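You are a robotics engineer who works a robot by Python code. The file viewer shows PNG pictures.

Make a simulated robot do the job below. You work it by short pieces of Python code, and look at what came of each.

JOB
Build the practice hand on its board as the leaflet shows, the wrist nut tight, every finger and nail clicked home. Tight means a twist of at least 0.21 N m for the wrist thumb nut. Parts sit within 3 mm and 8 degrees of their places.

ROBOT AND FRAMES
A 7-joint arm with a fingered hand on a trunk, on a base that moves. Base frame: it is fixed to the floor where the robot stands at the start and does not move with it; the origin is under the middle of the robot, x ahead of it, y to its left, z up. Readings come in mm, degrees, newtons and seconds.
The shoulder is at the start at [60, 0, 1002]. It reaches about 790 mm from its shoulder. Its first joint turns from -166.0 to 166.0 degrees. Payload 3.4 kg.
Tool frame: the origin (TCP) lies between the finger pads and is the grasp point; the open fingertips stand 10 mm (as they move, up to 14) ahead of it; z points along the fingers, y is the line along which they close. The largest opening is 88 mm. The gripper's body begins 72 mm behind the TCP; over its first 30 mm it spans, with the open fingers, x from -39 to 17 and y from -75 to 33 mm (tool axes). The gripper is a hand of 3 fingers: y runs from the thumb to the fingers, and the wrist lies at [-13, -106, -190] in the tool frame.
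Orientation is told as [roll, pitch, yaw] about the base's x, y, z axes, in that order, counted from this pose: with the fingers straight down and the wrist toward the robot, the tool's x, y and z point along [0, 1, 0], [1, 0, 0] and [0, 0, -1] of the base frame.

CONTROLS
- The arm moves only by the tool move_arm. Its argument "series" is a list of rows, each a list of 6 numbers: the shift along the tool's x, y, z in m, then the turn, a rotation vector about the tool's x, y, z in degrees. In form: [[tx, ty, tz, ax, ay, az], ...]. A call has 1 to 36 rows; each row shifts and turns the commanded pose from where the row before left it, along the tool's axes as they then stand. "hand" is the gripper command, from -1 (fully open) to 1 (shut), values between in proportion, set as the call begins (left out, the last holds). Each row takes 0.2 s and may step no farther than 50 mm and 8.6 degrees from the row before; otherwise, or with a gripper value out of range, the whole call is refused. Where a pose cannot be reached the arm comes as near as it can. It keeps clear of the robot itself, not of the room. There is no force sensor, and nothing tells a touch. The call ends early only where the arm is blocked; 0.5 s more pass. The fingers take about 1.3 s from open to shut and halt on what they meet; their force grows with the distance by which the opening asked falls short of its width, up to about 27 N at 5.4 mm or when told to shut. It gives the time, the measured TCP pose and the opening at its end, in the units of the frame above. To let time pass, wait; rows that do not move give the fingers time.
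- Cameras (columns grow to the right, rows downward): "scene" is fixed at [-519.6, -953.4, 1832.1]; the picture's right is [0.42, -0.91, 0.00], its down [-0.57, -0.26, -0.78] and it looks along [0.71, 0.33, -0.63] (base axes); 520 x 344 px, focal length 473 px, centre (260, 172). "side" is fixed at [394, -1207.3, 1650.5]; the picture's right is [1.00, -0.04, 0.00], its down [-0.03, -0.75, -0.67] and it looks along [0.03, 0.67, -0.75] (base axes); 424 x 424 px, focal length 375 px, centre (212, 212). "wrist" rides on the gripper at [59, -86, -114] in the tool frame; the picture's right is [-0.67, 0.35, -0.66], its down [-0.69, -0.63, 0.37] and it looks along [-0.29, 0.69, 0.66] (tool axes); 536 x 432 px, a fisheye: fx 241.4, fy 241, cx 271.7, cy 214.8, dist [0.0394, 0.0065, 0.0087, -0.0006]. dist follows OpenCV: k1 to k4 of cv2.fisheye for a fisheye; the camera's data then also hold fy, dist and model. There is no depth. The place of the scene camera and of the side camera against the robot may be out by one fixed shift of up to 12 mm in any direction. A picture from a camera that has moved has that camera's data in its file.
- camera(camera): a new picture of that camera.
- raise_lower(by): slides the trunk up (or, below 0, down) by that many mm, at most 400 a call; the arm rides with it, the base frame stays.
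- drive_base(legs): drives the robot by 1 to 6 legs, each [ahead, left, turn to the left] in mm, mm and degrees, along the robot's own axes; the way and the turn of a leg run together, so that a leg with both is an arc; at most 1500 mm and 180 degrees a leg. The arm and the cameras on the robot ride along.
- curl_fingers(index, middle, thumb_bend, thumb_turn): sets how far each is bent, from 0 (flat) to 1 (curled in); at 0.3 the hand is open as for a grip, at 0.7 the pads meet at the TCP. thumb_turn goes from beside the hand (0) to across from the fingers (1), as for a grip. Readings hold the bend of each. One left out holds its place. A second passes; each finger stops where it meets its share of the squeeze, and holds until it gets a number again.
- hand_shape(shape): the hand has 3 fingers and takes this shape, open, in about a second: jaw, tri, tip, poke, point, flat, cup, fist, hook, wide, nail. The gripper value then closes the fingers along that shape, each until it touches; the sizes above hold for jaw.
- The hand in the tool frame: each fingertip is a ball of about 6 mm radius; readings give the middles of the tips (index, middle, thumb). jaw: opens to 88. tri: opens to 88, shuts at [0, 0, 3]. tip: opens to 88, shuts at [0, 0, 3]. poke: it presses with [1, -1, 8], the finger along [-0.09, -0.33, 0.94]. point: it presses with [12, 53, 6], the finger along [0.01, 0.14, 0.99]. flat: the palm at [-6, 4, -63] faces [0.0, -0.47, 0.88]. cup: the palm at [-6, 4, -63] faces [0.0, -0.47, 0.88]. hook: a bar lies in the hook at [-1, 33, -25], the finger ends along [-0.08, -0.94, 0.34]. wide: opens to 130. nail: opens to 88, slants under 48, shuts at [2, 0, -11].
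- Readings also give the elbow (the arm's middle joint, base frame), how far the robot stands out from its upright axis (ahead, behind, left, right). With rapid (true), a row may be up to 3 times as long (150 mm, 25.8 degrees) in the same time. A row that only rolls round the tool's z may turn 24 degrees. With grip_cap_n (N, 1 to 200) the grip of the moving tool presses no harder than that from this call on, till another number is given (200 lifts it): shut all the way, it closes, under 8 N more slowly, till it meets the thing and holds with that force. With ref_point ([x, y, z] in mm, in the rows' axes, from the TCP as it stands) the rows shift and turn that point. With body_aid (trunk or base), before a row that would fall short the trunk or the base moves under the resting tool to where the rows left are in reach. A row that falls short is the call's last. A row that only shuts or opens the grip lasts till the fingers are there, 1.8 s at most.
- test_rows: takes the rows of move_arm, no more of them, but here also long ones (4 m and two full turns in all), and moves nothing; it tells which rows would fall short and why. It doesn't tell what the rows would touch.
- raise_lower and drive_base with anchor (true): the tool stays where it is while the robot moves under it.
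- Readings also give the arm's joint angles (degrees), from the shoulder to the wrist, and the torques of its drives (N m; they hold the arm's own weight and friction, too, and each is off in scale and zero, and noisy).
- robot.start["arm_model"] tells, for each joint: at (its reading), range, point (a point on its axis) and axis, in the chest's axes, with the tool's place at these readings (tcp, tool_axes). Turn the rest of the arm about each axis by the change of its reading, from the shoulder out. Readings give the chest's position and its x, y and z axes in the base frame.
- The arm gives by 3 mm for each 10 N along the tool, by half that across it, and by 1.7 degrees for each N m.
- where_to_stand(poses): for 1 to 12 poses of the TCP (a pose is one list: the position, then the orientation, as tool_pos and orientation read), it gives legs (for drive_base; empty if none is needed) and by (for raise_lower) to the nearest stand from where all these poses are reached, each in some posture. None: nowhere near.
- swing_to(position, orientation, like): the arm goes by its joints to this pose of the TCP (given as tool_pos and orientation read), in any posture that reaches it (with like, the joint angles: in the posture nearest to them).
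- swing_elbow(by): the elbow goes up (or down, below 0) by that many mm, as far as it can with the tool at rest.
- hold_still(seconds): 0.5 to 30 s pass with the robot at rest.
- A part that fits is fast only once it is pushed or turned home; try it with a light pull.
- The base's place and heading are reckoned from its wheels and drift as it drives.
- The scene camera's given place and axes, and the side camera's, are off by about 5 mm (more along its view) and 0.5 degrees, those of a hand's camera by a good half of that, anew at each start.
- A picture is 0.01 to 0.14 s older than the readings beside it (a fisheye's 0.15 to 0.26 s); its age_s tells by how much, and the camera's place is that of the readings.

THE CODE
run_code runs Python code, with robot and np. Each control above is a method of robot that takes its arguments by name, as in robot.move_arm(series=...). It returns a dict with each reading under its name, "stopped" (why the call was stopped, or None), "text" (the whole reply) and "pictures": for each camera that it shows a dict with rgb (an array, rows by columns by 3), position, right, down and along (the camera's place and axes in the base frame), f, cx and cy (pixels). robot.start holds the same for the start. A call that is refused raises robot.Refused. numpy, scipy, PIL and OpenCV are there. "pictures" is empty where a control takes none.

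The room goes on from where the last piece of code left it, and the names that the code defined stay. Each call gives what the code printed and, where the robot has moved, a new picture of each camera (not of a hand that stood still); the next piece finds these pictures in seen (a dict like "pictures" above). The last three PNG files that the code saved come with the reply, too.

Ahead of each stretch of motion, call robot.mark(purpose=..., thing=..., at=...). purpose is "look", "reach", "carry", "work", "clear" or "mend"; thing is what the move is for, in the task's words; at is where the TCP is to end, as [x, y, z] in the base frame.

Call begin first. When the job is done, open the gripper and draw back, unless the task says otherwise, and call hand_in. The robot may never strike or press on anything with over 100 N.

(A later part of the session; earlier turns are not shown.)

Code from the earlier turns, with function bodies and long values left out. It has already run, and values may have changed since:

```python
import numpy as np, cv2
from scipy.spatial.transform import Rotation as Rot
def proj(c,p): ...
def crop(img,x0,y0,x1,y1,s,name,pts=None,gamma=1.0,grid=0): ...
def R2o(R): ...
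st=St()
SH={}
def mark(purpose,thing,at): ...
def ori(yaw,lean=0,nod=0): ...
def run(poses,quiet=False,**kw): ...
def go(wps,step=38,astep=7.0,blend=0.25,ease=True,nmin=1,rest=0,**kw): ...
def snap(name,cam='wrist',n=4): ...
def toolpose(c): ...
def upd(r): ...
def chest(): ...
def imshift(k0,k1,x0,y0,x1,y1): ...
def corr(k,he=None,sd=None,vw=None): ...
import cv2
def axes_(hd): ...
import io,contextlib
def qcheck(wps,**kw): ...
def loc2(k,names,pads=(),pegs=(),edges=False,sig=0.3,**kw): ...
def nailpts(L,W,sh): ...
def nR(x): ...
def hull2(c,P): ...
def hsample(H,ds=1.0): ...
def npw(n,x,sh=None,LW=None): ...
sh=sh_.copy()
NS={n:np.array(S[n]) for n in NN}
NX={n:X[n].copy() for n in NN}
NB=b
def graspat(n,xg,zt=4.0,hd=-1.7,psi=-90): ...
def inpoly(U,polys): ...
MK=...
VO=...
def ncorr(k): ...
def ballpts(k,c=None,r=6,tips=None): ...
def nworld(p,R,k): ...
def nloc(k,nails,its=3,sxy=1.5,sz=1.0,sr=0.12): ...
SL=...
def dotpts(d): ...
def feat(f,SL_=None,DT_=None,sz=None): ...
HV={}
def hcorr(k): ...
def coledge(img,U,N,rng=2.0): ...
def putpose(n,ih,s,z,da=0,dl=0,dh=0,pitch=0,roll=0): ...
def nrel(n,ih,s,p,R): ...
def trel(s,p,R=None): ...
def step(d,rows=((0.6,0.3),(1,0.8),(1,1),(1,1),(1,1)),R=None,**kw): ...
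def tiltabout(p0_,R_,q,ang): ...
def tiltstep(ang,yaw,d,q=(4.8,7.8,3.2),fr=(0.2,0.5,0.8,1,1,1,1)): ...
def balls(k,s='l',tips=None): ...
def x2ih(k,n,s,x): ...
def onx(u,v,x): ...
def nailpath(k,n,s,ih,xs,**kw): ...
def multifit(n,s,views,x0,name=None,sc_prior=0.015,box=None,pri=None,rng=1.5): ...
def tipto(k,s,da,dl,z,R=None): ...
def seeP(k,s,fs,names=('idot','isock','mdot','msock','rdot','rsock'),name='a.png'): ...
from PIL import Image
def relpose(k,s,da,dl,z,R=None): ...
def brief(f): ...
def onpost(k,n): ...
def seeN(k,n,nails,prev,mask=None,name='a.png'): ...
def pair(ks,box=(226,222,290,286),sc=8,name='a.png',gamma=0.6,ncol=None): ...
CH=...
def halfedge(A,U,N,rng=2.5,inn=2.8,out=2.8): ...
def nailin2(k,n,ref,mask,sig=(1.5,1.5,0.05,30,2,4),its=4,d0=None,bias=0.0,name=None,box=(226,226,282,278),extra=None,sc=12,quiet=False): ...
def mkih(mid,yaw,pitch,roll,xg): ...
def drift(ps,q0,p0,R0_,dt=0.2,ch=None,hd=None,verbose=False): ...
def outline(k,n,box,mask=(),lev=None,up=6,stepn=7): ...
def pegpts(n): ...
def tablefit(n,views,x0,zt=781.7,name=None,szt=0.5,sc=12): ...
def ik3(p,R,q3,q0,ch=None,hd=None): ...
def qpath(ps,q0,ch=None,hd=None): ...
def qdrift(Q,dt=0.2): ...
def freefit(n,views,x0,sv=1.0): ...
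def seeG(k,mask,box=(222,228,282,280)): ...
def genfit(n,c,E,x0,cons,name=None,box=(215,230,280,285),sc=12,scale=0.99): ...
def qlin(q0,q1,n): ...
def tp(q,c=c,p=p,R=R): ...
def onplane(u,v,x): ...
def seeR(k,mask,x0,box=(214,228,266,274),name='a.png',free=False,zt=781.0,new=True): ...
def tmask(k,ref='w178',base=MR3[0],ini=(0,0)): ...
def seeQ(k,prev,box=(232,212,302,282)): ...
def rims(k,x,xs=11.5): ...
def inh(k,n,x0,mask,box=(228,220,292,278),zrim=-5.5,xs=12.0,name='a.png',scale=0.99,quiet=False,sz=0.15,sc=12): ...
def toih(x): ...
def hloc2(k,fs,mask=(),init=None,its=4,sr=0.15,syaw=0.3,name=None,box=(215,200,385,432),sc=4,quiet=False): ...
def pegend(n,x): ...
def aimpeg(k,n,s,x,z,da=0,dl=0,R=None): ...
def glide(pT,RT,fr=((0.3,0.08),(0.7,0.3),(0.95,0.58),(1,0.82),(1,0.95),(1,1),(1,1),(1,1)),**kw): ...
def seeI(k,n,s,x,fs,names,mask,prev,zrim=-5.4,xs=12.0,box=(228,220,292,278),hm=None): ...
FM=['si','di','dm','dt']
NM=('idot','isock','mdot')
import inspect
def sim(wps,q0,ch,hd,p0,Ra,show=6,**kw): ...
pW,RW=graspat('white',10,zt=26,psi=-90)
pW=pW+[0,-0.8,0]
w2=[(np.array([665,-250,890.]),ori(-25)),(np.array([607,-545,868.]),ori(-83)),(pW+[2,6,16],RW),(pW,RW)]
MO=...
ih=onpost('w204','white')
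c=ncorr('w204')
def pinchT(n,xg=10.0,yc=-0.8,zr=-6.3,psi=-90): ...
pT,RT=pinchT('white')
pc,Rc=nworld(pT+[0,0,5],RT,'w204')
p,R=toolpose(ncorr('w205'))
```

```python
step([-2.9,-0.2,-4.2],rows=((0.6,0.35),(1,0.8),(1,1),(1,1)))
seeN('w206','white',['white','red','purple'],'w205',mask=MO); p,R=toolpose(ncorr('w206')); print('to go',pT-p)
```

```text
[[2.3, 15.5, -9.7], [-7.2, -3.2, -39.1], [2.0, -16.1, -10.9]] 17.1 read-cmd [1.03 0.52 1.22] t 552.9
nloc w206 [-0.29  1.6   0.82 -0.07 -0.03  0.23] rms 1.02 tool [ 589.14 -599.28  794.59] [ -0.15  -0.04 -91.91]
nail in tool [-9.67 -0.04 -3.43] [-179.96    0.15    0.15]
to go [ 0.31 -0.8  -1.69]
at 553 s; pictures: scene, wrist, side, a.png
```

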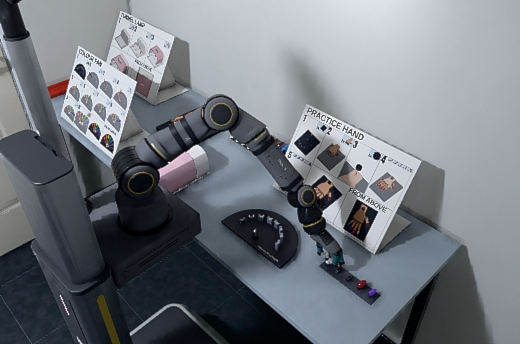

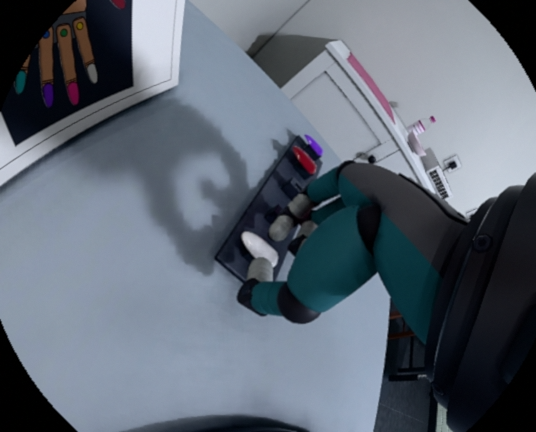

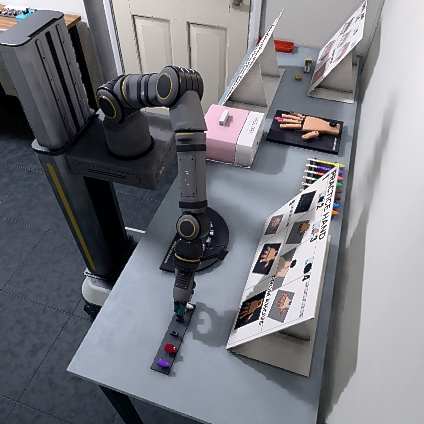

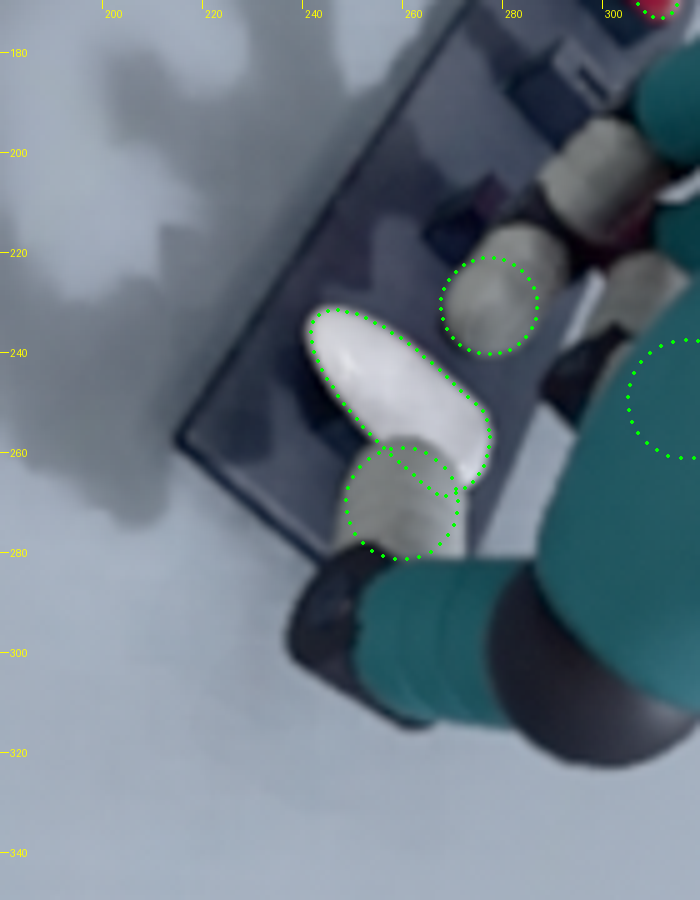

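```python
step([0.2,-0.9,-1.7],rows=((0.8,0.6),(1,1),(1,1)))
seeN('w207','white',['white','red','purple'],'w206',mask=MO,name='c.png'); p,R=toolpose(ncorr('w207')); e=pT-p; print('to go',e)
if abs(e[1])<0.7 and -0.9<e[2]<1.2:
    run([(st.cp,st.cR)]*4,quiet=True,hand=1-2*3.8/88,grip_cap_n=8)
    snap('w208'); print(st.r['fingertips'],st.r['width'],st.r['time_s'])
    pair(['w207','w208'],box=(222,202,312,292),sc=7,name='b.png',gamma=0.6)
```

```text
[[2.3, 15.5, -9.7], [-7.2, -3.2, -39.1], [2.0, -16.1, -10.9]] 17.1 read-cmd [0.44 0.74 1.32] t 553.9
nloc w207 [-0.57  1.15  0.43 -0.15 -0.03  0.17] rms 0.98 tool [ 588.58 -599.45  791.73] [ -0.17  -0.06 -91.97]
nail in tool [-9.12 -0.21 -6.29] [-179.94    0.17    0.1 ]
to go [ 0.88 -0.63  1.17]
[[3.7, 8.2, -11.3], [-6.5, -2.3, -44.6], [2.6, -11.4, -11.3]] 9.0 555.3
at 555 s; pictures: scene, wrist, side, c.png, b.png
```

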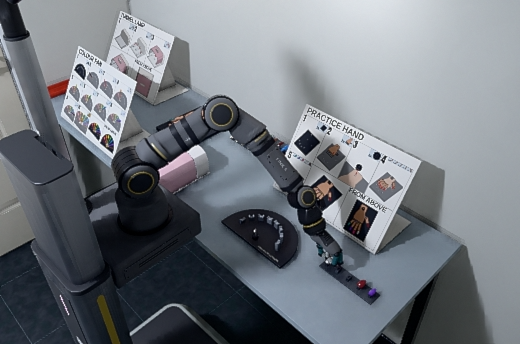

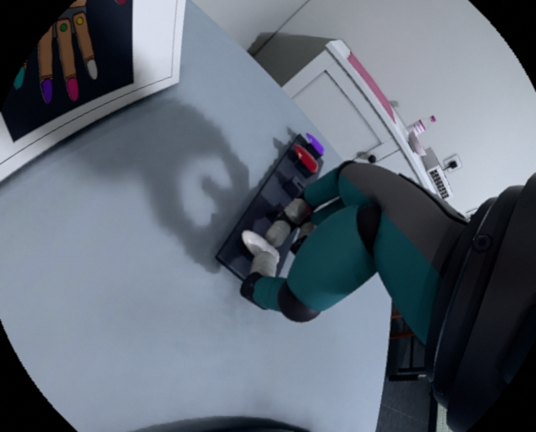

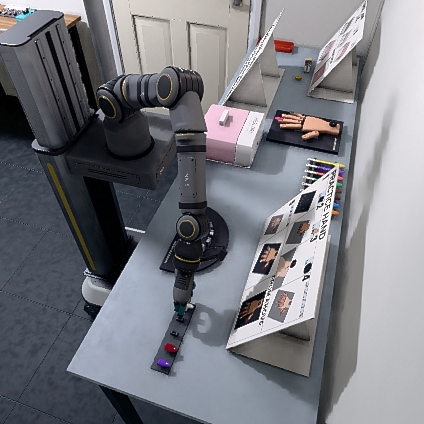

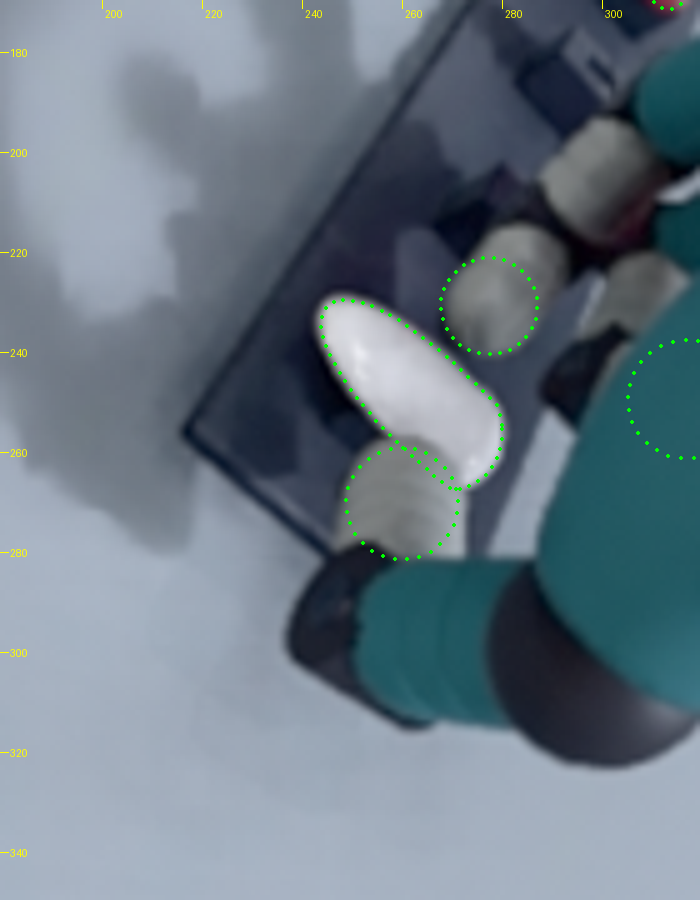

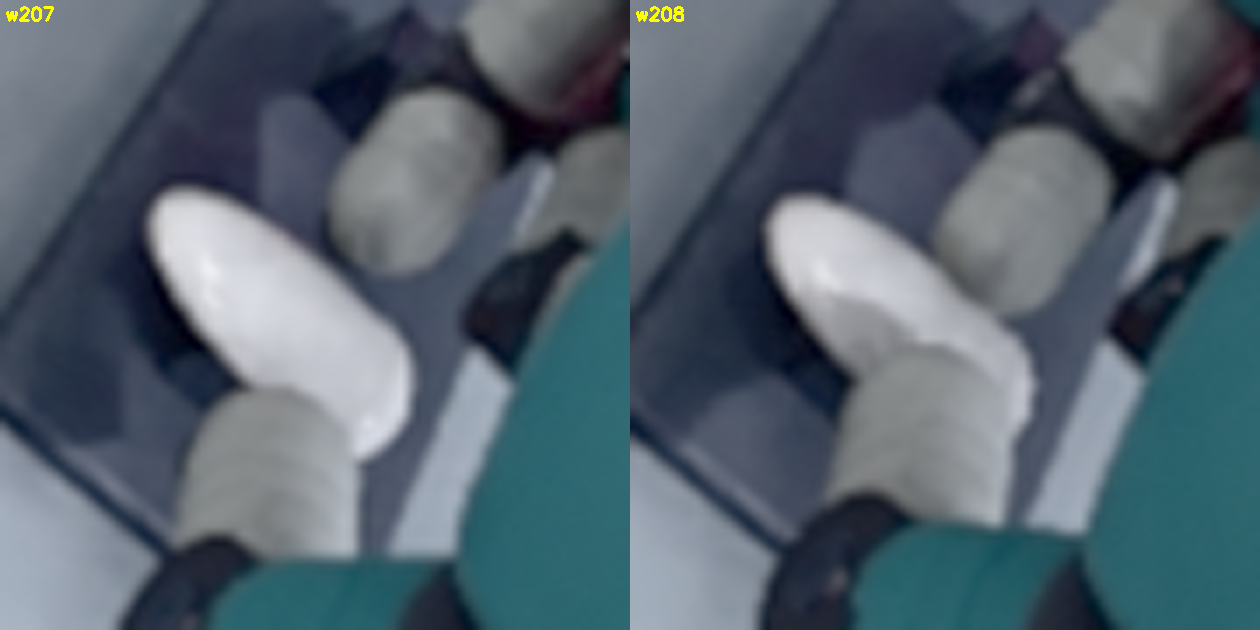

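```python
mark('carry','white nail',SL['i'][0]+[0,0,-4])
pa=st.cp.copy()
run([(pa+[0,0,z],st.cR) for z in (0.8,1.7,2.6,3.5,4.5,5.7,7.2,9,11.5,14,16,17,17)],quiet=True)
snap('w209'); print(st.r['fingertips'],st.r['width'],st.r['time_s'],st.p-st.cp)
pair(['w208','w209'],box=(222,202,312,292),sc=7,name='b.png',gamma=0.6)
```

```text
[[3.7, 8.2, -11.3], [-6.5, -2.3, -44.6], [2.6, -11.4, -11.3]] 8.4 558.1 [-0.06  0.35  0.52]
at 558 s; pictures: scene, wrist, side, b.png
```

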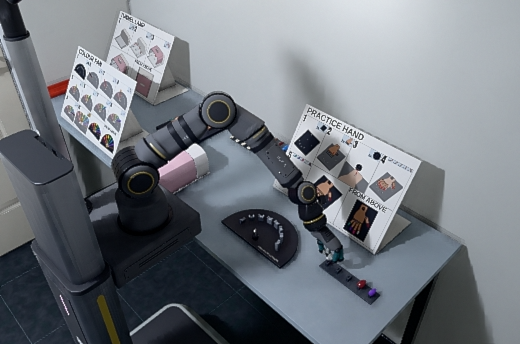

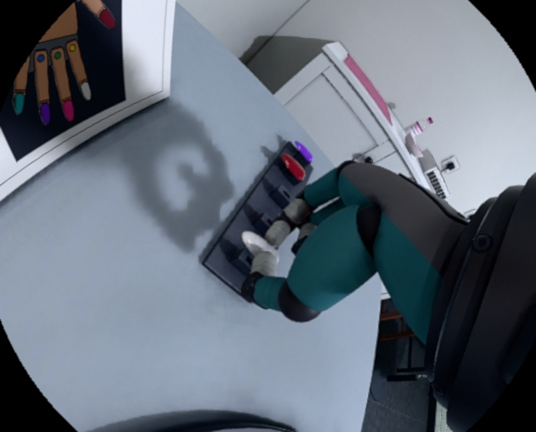

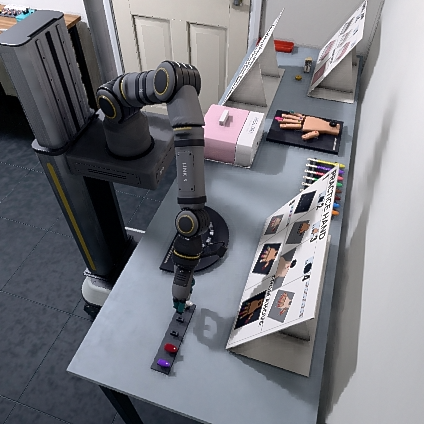

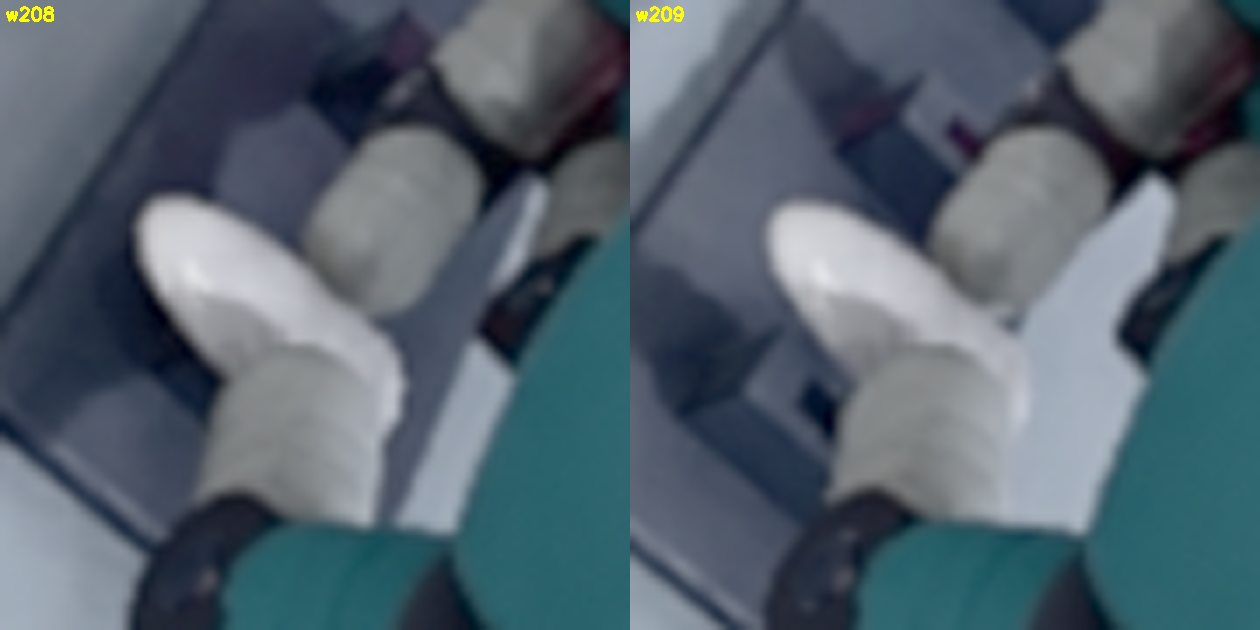

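```python
upd(robot.hold_still(seconds=1.5))
snap('w210'); print(st.r['fingertips'],st.r['width'],st.r['time_s'])
pair(['w209','w210'],box=(222,202,312,292),sc=7,name='b.png',gamma=0.6)
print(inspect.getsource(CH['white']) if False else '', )
im=SH['w210']['rgb'].astype(float); A=CH['white'](im)[215:285,228:298]; Image.fromarray(cv2.resize(np.clip((A-A.min())/(A.max()-A.min())*255,0,255).astype(np.uint8),None,fx=10,fy=10,interpolation=cv2.INTER_CUBIC)).save('a.png')
for q in [(245,238),(254,248),(262,260),(275,232),(285,250),(240,250),(270,250)]: print(q,im[q[1],q[0]])
```

```text
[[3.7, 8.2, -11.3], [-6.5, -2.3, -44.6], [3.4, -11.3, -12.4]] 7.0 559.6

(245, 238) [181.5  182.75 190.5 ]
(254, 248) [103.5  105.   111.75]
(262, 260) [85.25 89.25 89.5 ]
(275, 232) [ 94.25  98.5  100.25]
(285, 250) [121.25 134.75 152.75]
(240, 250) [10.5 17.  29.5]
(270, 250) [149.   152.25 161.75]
at 560 s; pictures: scene, wrist, side, b.png, a.png
```

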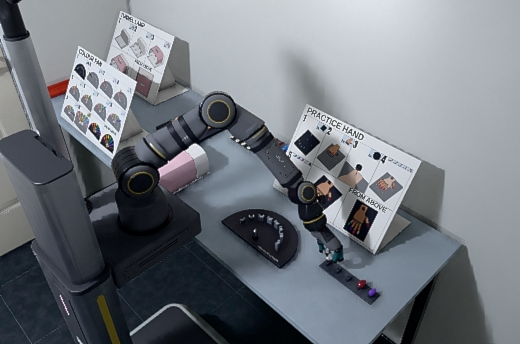

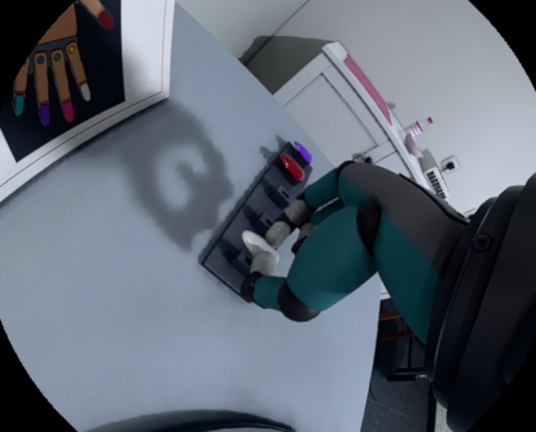

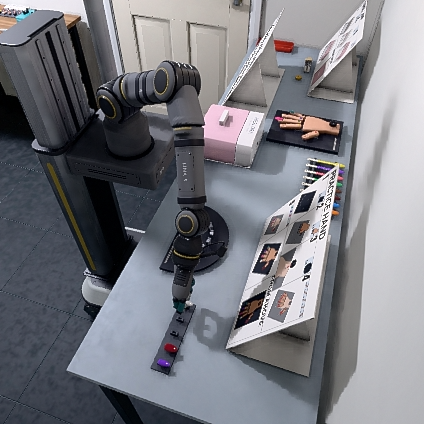

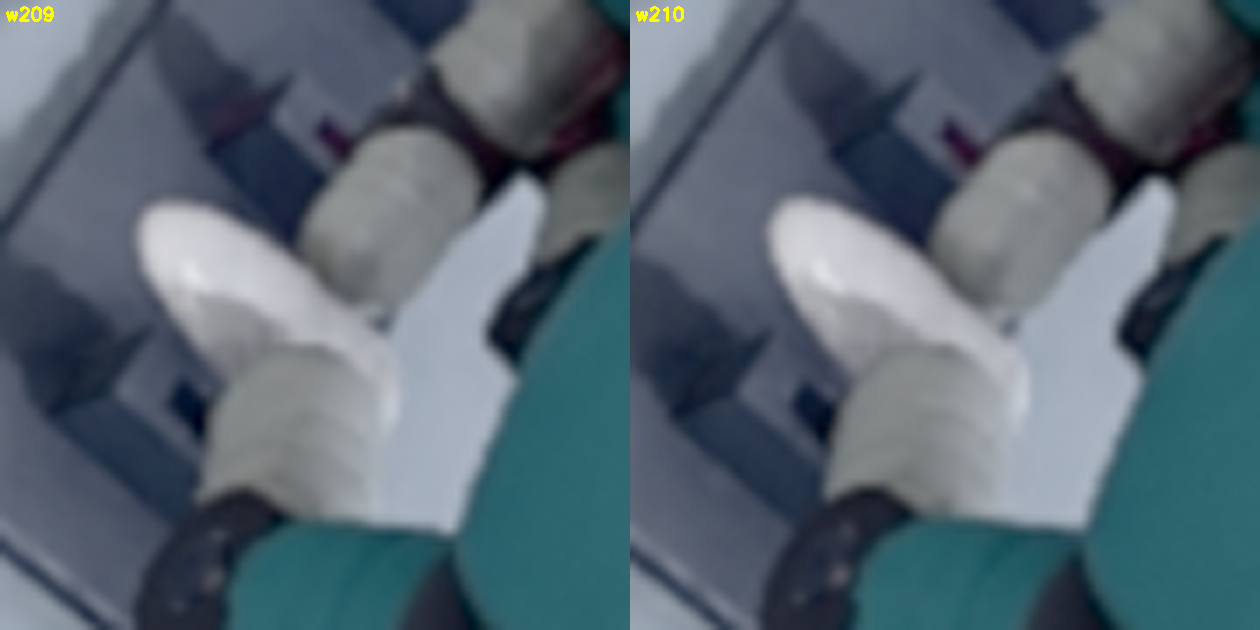

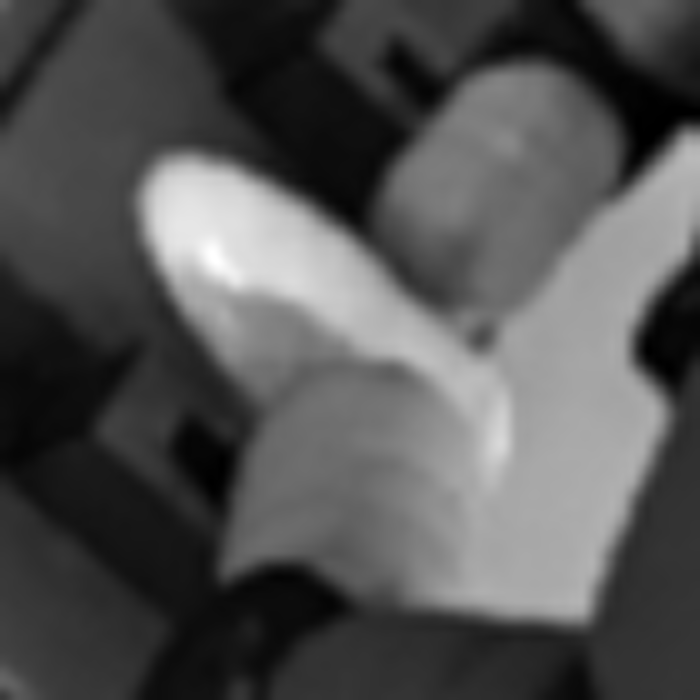

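```python
upd(robot.hold_still(seconds=1.5))
snap('w211'); print(st.r['fingertips'],st.r['width'],st.r['time_s'])
pair(['w210','w211'],box=(222,202,312,292),sc=7,name='b.png',gamma=0.6)
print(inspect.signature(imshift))
for b in [(240,228,262,248),(250,254,274,268),(266,222,290,246)]:
    try: print(b,imshift('w209','w210',b),imshift('w210','w211',b))
    except Exception as e: print(e)
```

```text
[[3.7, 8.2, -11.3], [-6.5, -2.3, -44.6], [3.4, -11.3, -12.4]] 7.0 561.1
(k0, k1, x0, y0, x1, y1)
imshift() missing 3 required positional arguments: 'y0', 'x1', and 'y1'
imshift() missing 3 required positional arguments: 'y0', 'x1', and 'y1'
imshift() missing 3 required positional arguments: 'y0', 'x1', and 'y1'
at 561 s; pictures: scene, wrist, side, b.png
```

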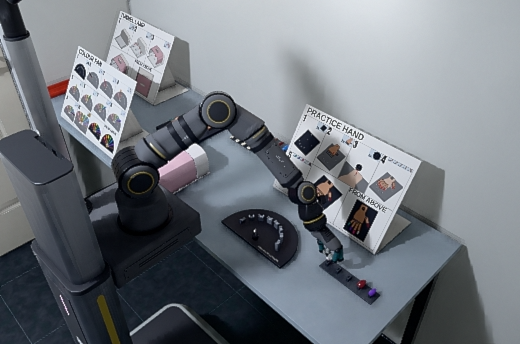

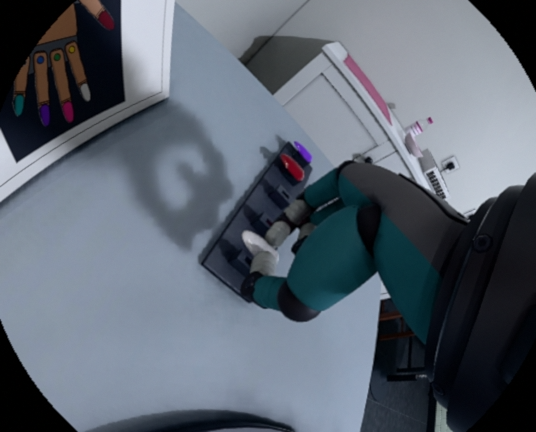

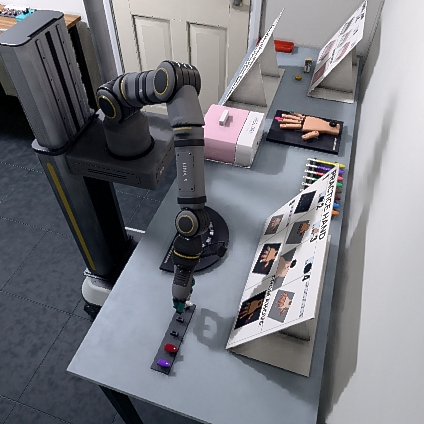

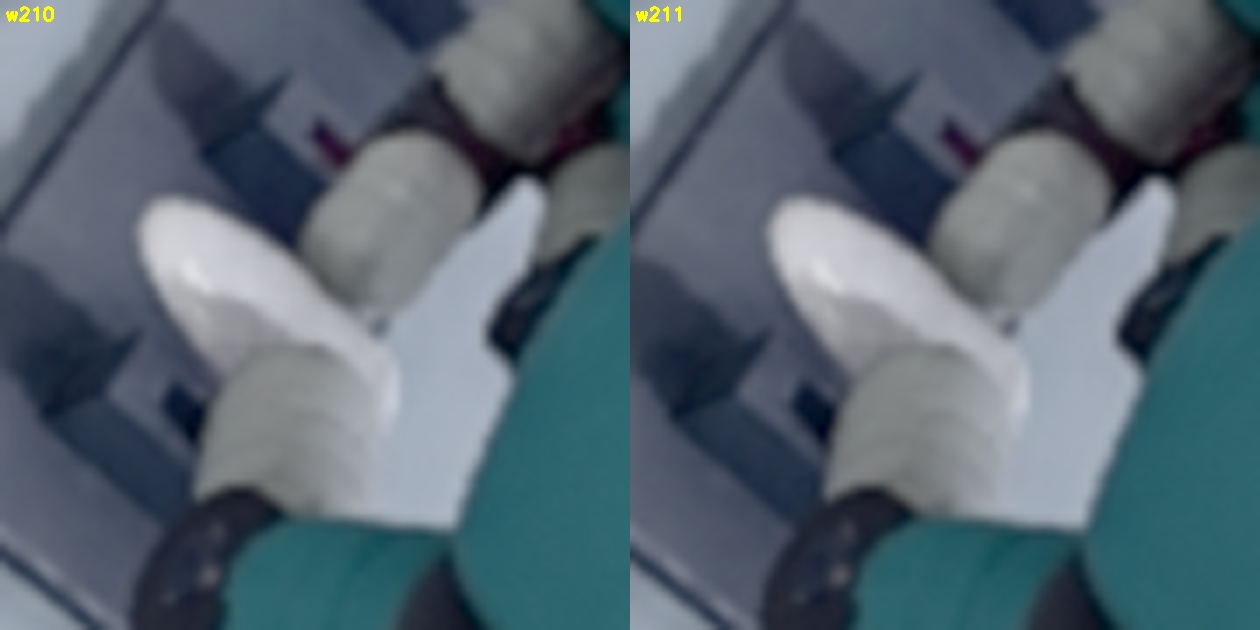

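```python
xw=np.array([-9.3,1.6,5.6,0,-4,4.]); 
pH,RH=putpose('white',toih(xw),'i',24); print(pH,R2o(RH))
wc=[(st.cp+[3,14,20],st.cR),(np.array([612,-520,850.]),ori(-76)),(np.array([668,-250,862.]),ori(-22)),(np.array([715,0,872.]),ori(40)),(np.array([712,130,862.]),ori(80)),(pH,RH)]
print(qcheck(wc,step=24,astep=5))
ch,hd=chest(); ps,Q=sim(wc,st.q,ch,hd,st.cp,st.cR,show=4,step=24,astep=5); print(len(ps)); D=qdrift(Q); print(np.abs(np.cumsum(D,0)).max(0))
pF,RF=putpose('white',toih(xw),'i',0.5)
print(qcheck([(pF,RF)],q=Q[-1],ch=ch,hd=hd,p0=pH,Ra=RH))
```

```text
[691.77 191.84 837.25] [  4.    -4.   100.73]
("min clearance 51 ('cam', 'lamp') at [692.0, 192.0, 837.0] | end 51 ('cam', 'lamp') ik err 0.0 q [ -37.   70.  -15.   50. -117.  -63.   82.] elbow [ 481.  -48. 1138.]", array([ -36.84,   70.39,  -15.04,   49.86, -117.09,  -63.22,   82.23]))
1 [ 590. -597.  815.] [  0.  -0. -92.] [ 19.  53. -32.  97. -23.  15.  79.] 0.0
5 [ 612. -517.  849.] [  0.  -0. -76.] [  5.  41. -37. 113. -29.   7.  76.] 0.0
9 [ 632. -424.  854.] [  0.   0. -57.] [-15.  36. -45. 125. -33.  -3.  73.] 0.0
13 [ 651. -330.  858.] [  0.   0. -38.] [-31.  32. -49. 132. -34.  -8.  68.] 0.0
17 [ 670. -238.  862.] [  0.   0. -19.] [-41.  29. -47. 133. -37. -11.  63.] 0.0
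21 [ 685. -157.  866.] [0. 0. 1.] [-40.  27. -38. 129. -48. -13.  62.] 0.0
25 [701. -77. 869.] [ 0.  0. 21.] [-34.  28. -25. 121. -70. -15.  70.] 0.0
29 [714.   2. 871.] [ 0.  0. 41.] [-36.  35. -22. 109. -93. -23.  83.] 0.0
33 [713.  67. 867.] [ 0.  0. 61.] [ -38.   42.  -20.   96. -103.  -34.   83.] 0.0
37 [710. 131. 860.] [ 0. -0. 81.] [ -39.   53.  -19.   78. -112.  -46.   83.] 0.0
41 [694. 186. 840.] [ 4. -4. 99.] [ -37.   68.  -15.   54. -117.  -61.   82.] 0.0
42 [692. 192. 837.] [  4.  -4. 101.] [ -37.   70.  -15.   50. -117.  -63.   82.] 0.0
max step [4.9 4.3 3.4 6.7 6.8 4.  3.9]
42
[ 81.58 280.25  48.57]
("min clearance 32 ('cam', 'lamp') at [692.0, 192.0, 814.0] | end 32 ('cam', 'lamp') ik err 0.0 q [ -36.   74.  -14.   48. -117.  -62.   81.] elbow [ 484.  -48. 1122.]", array([ -36.36,   73.94,  -14.48,   47.69, -116.53,  -62.06,   81.16]))
at 561 s; pictures: none, as the robot has not moved
```

```python
go(wc[:4],step=22,astep=4.8,quiet=True)
snap('w212'); print(st.r['fingertips'],st.r['width'],st.r['time_s'],st.q,st.p-st.cp,st.r['stopped'])
pair(['w211','w212'],box=(222,202,312,292),sc=7,name='b.png',gamma=0.6)
```

```text
[[3.7, 8.2, -11.3], [-6.5, -2.3, -44.6], [3.2, -11.1, -11.6]] 6.6 568.7 [-35.7  34.3 -21.4 109.  -92.6 -22.6  82.7] [0.42 0.71 1.35] None
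at 569 s; pictures: scene, wrist, side, b.png
```

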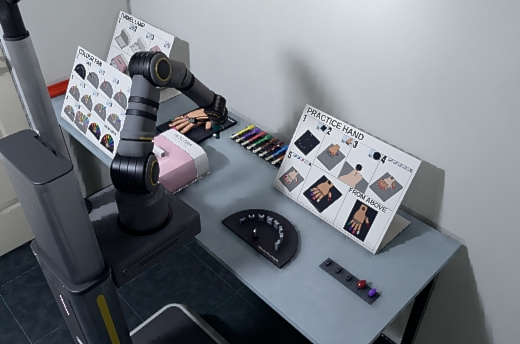

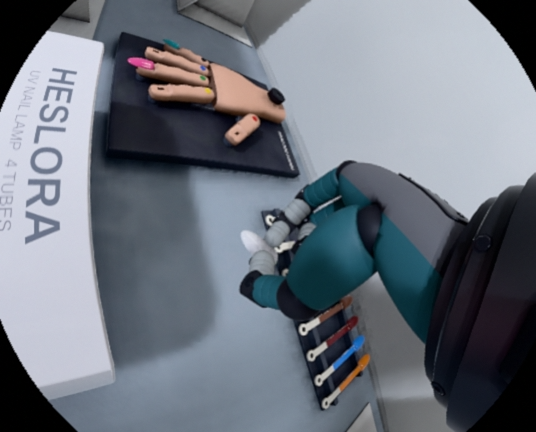

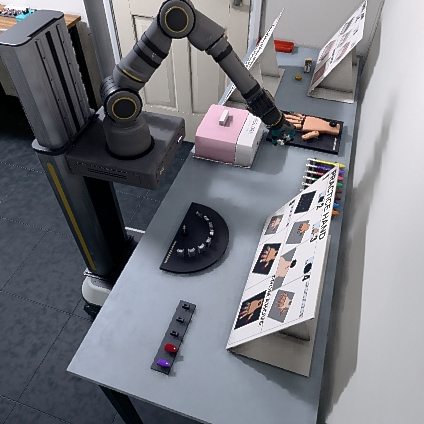

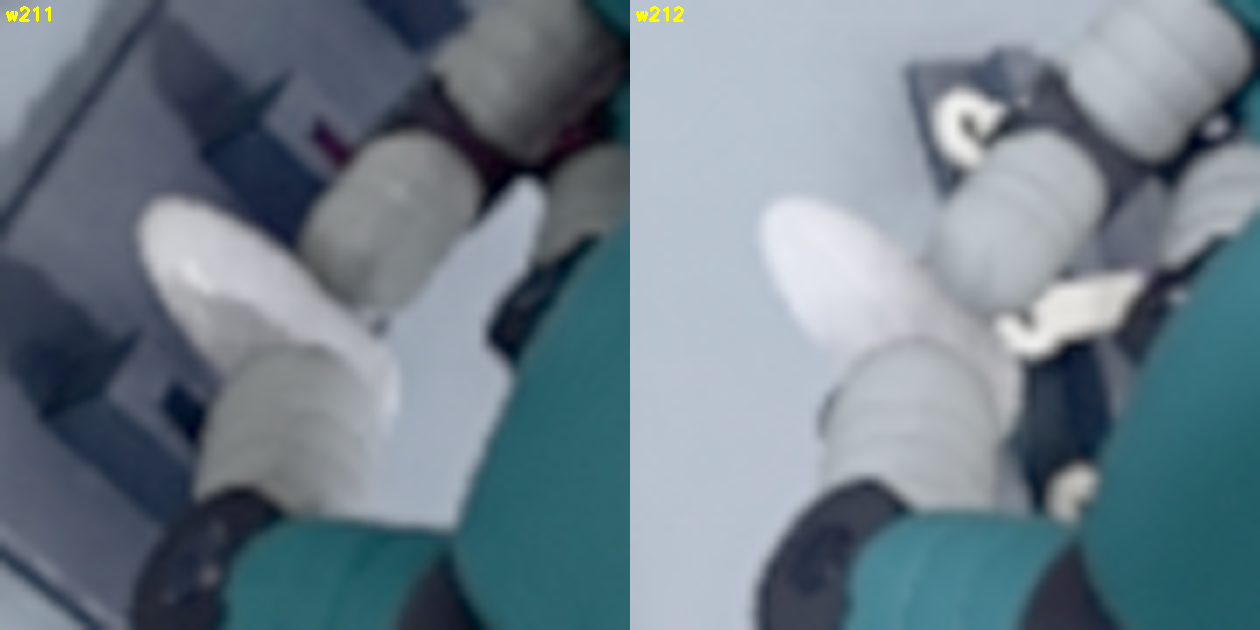

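```python
pH,RH=putpose('white',toih(xw),'i',20)
go([wc[4],(pH+[4,-10,10],RH),(pH,RH)],step=22,astep=4.8,quiet=True,rest=2)
snap('w213'); print(st.r['fingertips'],st.r['width'],st.r['time_s'],st.q,st.p-st.cp,st.r['stopped'])
c=corr('w213'); pts=np.vstack([proj(c,feat(f)[0]) for f in ('si','st','sr','di','dm','dt','dr')])
crop(SH['w213']['rgb']*1.0,180,170,420,432,4,'a.png',gamma=0.7,grid=20,pts=pts)
```

```text
[[3.2, 7.9, -10.5], [-6.5, -2.3, -44.6], [3.2, -11.1, -11.6]] 5.6 572.3 [ -36.5   70.7  -14.6   49.6 -117.1  -63.    82. ] [0.82 0.36 2.9 ] None
at 572 s; pictures: scene, wrist, side, a.png
```

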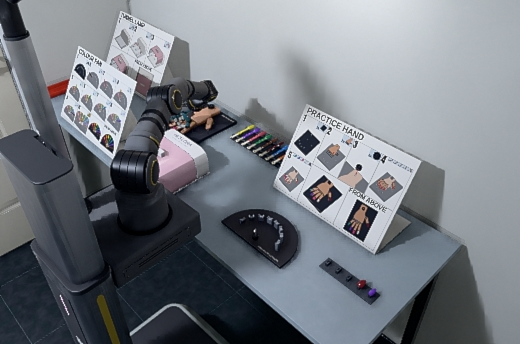

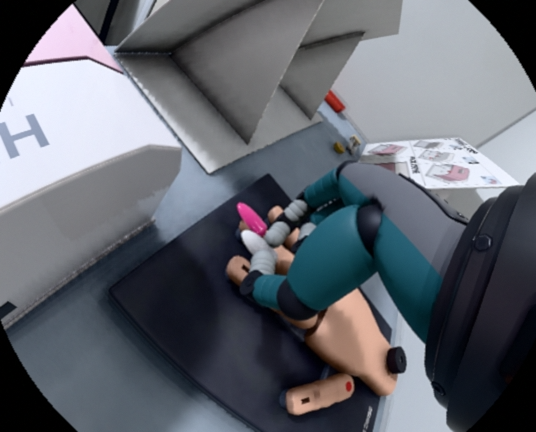

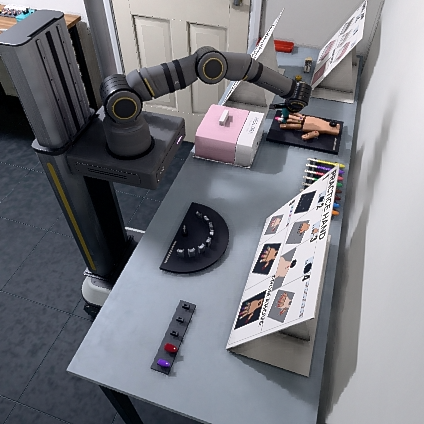

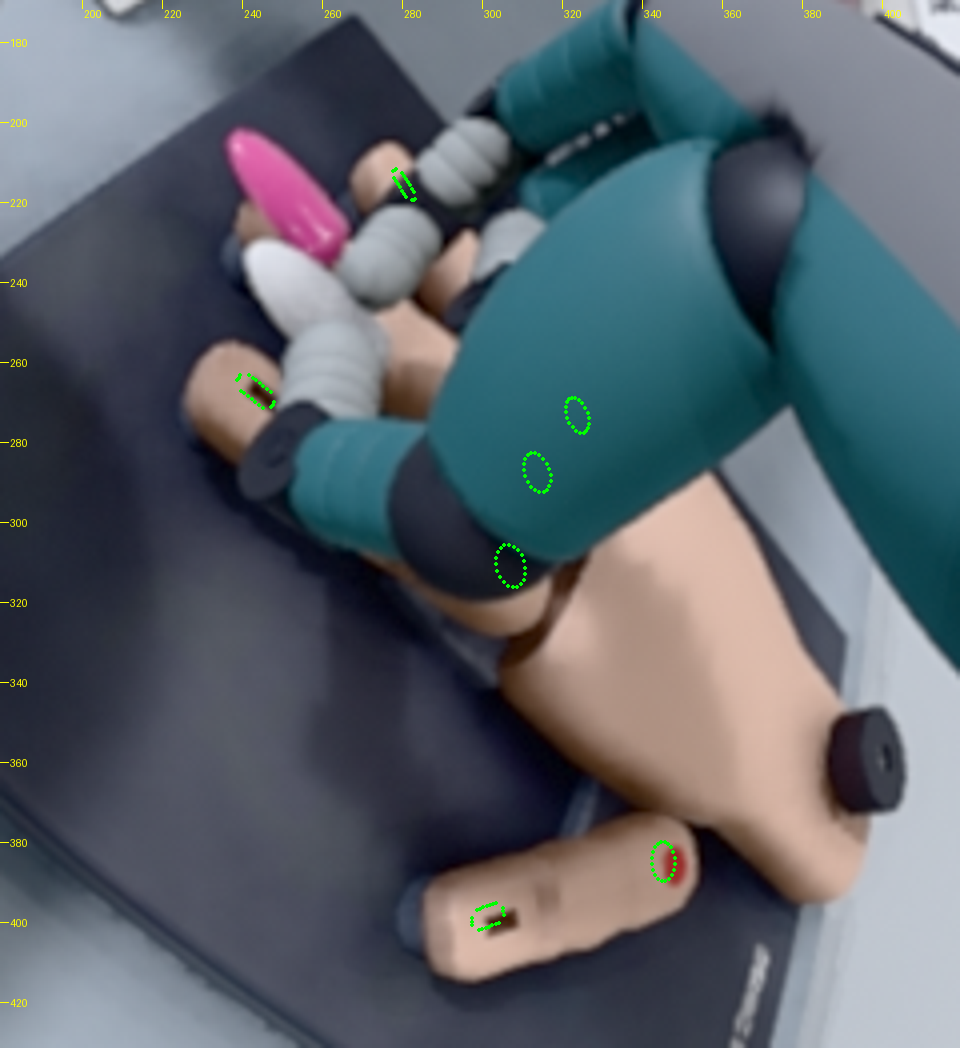

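```python
HT=[[(248.5,270),(249,260),(254,252),(262,248),(275,246),(300,240),(330,170),(420,200),(420,300),(372,280),(345,297),(322,312),(312,322),(296,324),(280,316),(256,310),(237,292),(238,280),(243,274.5)]]
p,R=hloc2('w213',['st','dt'],mask=HT,init=[-2,-1,0,0,0,0],its=3,quiet=True)
p,R=hloc2('w213',['si','st','dt'],mask=HT,init=HV['w213'],name='c.png',box=(215,190,385,432),syaw=0.6)
print('located-cmd',p-st.cp,trel('i',p))
k='w213'; c=hcorr(k)
im=SH[k]['rgb'].astype(float); crop(im,228,220,292,284,14,'a.png',gamma=0.6,grid=5,pts=proj(c,feat('si')[0]))
```

```text
hloc w213 [-2.08  0.32 -1.3   0.11  0.06 -0.16] rms 0.54 sd [0.15 0.22 0.26 0.16 0.1  0.1 ] tool [691.22 192.55 834.97] [  3.96  -4.35 100.48] [12, 20, 20]
located-cmd [-0.55  0.71  1.72] [-2.33  2.74 16.91]
at 572 s; pictures: c.png, a.png
```

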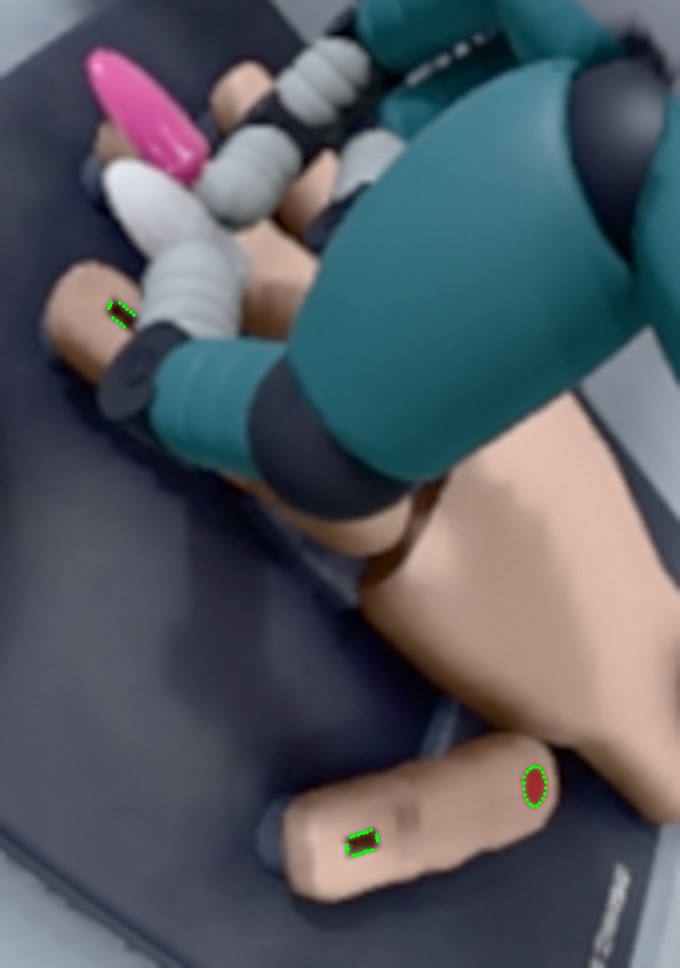

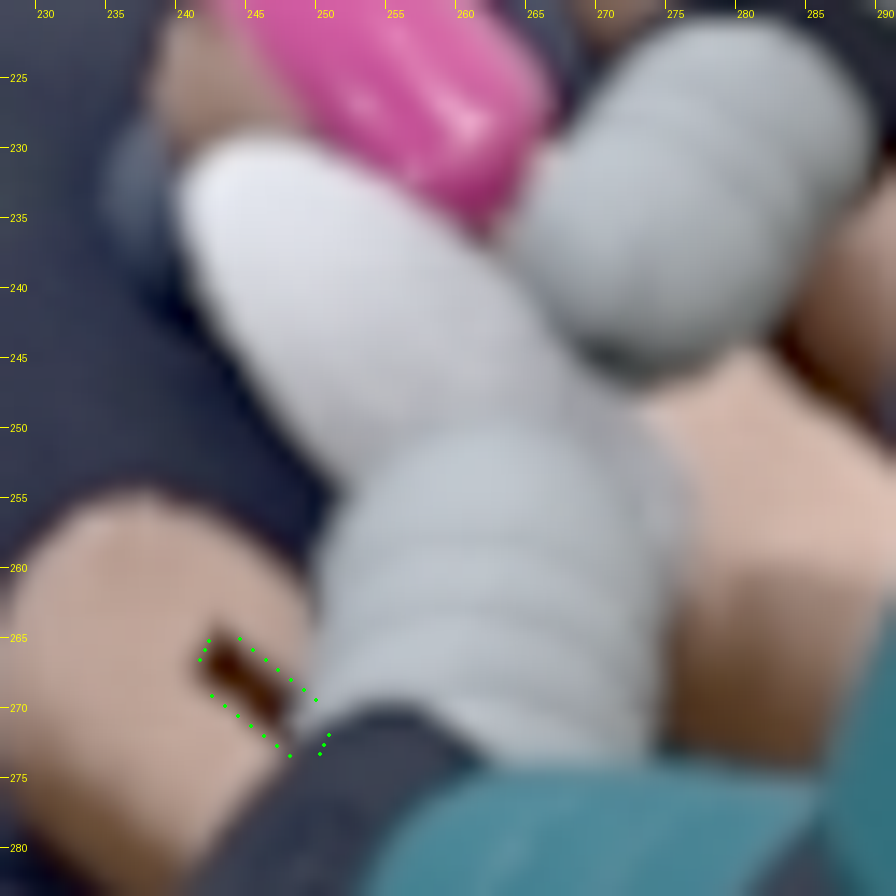

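```python
with contextlib.redirect_stdout(io.StringIO()): loc2('w203',list(NM),sxy=4,syaw=0.4,sz=3)
p3,R3=hloc2('w203',FM,mask=[[(238,300),(246,278),(256,250),(280,222),(330,170),(420,200),(420,300),(372,280),(345,297),(322,312),(312,322),(296,326),(280,318),(256,318)]])
M203=[[(246,275),(249,260),(256,253),(266,253),(273,260),(275,272),(280,300),(245,300)],[(265,236),(270,243),(280,245),(292,236),(280,210)]]
M213=[[(238,228),(248,227),(256,231),(264,235),(272,230),(280,250),(240,250)]]
xp=multifit('pink','m',{'w203':(None,M203),'w213':(None,M213)},[0,0,0.9,0,0,0],name='a.png')
def edgeW(k,n,x,mask,rng=1.6,gm=7):
    c=corr(k); p,R=toolpose(c); B=nailpts(*NS[n],sh)*0.99; P=((B@nR(x).T+x[:3])@np.diag([1.,-1,-1]))@R.T+p
    U,N=hsample(hull2(c,P),1.0); m=~inpoly(U,mask); E,g,off=coledge(c['rgb'],U[m],N[m],rng); return np.array(E[g>gm])
def inh2(k,n,x,mask,zrim=-5.4,name='b.png',its=3,**kw):
    for it in range(its): x=inh(k,n,x,edgeW(k,n,x,mask,2.5 if it==0 else 1.4),zrim=zrim,quiet=it<its-1,name=name if it==its-1 else None,**kw)
    return x
MW=[[(247,275),(249,257),(254,250),(262,247),(270,250),(275,259),(278,262),(280,300),(245,300)],[(261,232),(262,241),(268,248),(272,249),(282,246),(292,236),(280,215)]]
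xw=inh2('w213','white',np.array([-8.5,1.6,5.6,0,-4,4.]),MW)
print('PEG END',trel('i',p+R@pegend('white',xw)),'nail',nrel('white',toih(xw),'i',p,R))
```

```text
hloc w203 [ 0.25  0.54 -0.03  0.06 -0.   -0.3 ] rms 0.58 sd [0.27 0.21 0.32 0.11 0.11 0.07] tool [675.78 227.34 812.35] [ 4.89 -4.98 89.28] [18, 20, 20, 20]
pink [ 0.79  0.45 -0.14  1.05  1.96  1.49  1.01] sd [0.25 0.46 0.46 1.65 1.47 0.83 0.01] rms 1.51
w213 mid [ 3.93 -1.4  -5.39] peg end [-0.78 -2.02 -1.03] yaw,pitch,roll [-9.4 -6.2 -1.9] n 61 cost 10.2 sd [0.13 0.41 0.37 1.86 1.74 0.79]
PEG END [-1.49  0.65 17.73] nail [-1.7   0.21 22.56 -9.8  -1.62 -5.49]
at 572 s; pictures: a.png, b.png
```

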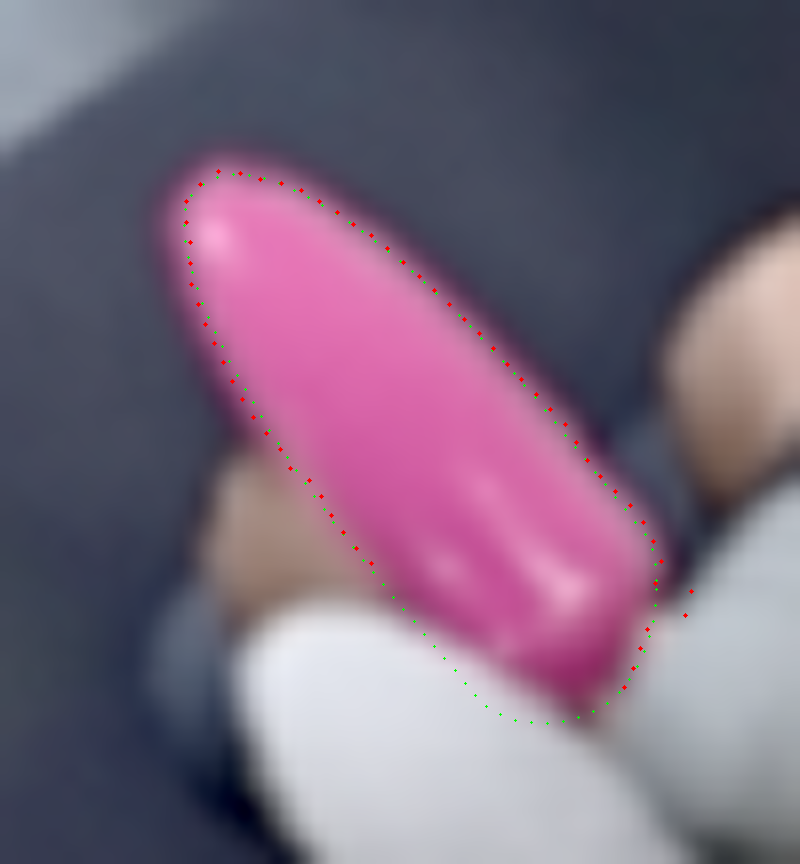

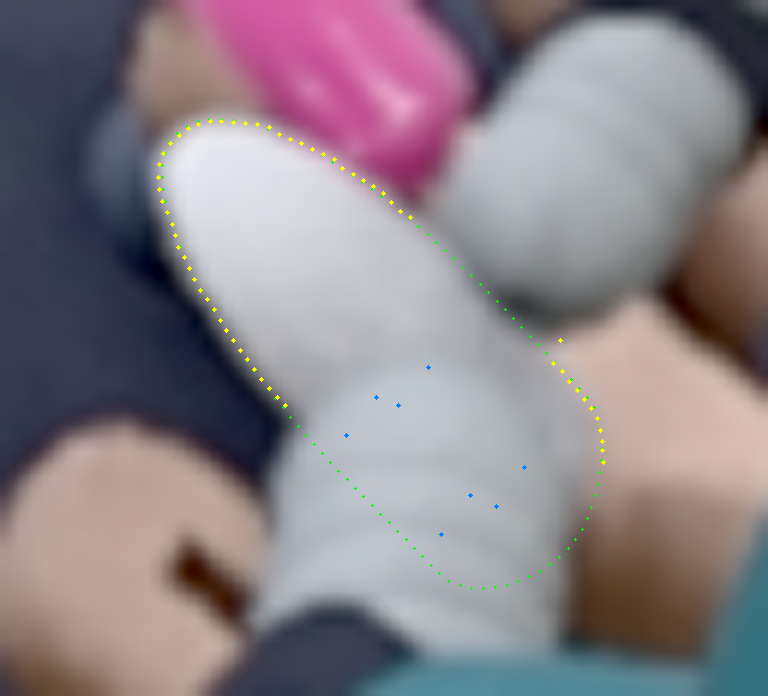

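```python
M207=[[(245,275),(248,262),(254,256),(262,255),(270,259),(273,266),(275,300),(245,300)],[(265,232),(268,240),(276,243),(286,240),(292,226),(280,210)]]
x7=inh2('w207','white',np.array([-9.1,0.2,6.3,0,0,0.]),M207,zrim=-6.3,name='a.png')
x7=inh2('w207','white',np.array([-9.1,0.2,7.3,0,0,0.]),M207,zrim=-7.4,name=None)
M208=[[(247,275),(250,257),(256,251),(264,249),(272,252),(277,259),(278,262),(280,300),(245,300)],[(263,234),(265,242),(272,249),(277,249),(284,246),(292,236),(280,215)]]
x8=inh2('w208','white',np.array([-9.1,1.2,6.6,0,0,0.]),M208,zrim=-6.8,name='b.png')
x11=inh2('w211','white',np.array([-9.1,1.2,6.,0,0,0.]),M208,zrim=-6.0,name=None)
x12=inh2('w212','white',np.array([-8.5,1.2,5.6,0,0,0.]),MW,zrim=-5.6,name='c.png')
```

```text
w207 mid [ 3.08 -0.15 -6.35] peg end [-1.55 -0.35 -1.86] yaw,pitch,roll [-4.7 -4.6 -2.1] n 92 cost 6.7 sd [0.09 0.2  0.18 0.89 0.83 0.64]
w207 mid [ 3.6  -1.03 -7.43] peg end [-0.87 -1.18 -2.78] yaw,pitch,roll [-2.8 -2.7 -0.8] n 92 cost 4.7 sd [0.08 0.18 0.17 0.75 0.69 0.64]
w208 mid [ 3.91 -1.78 -6.81] peg end [-0.6  -1.89 -2.2 ] yaw,pitch,roll [-2.2 -3.2 -0.7] n 65 cost 3.0 sd [0.09 0.27 0.2  1.01 0.85 0.74]
w211 mid [ 3.5  -1.48 -6.  ] peg end [-1.08 -1.81 -1.47] yaw,pitch,roll [-4.8 -4.1 -0.7] n 66 cost 2.9 sd [0.09 0.27 0.22 1.08 0.95 0.73]
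w212 mid [ 4.2 -1.4 -5.6] peg end [-0.39 -1.64 -1.08] yaw,pitch,roll [-2.8 -4.2  0.1] n 60 cost 26.0 sd [0.09 0.3  0.22 1.13 0.99 0.98]
at 572 s; pictures: a.png, b.png, c.png
```

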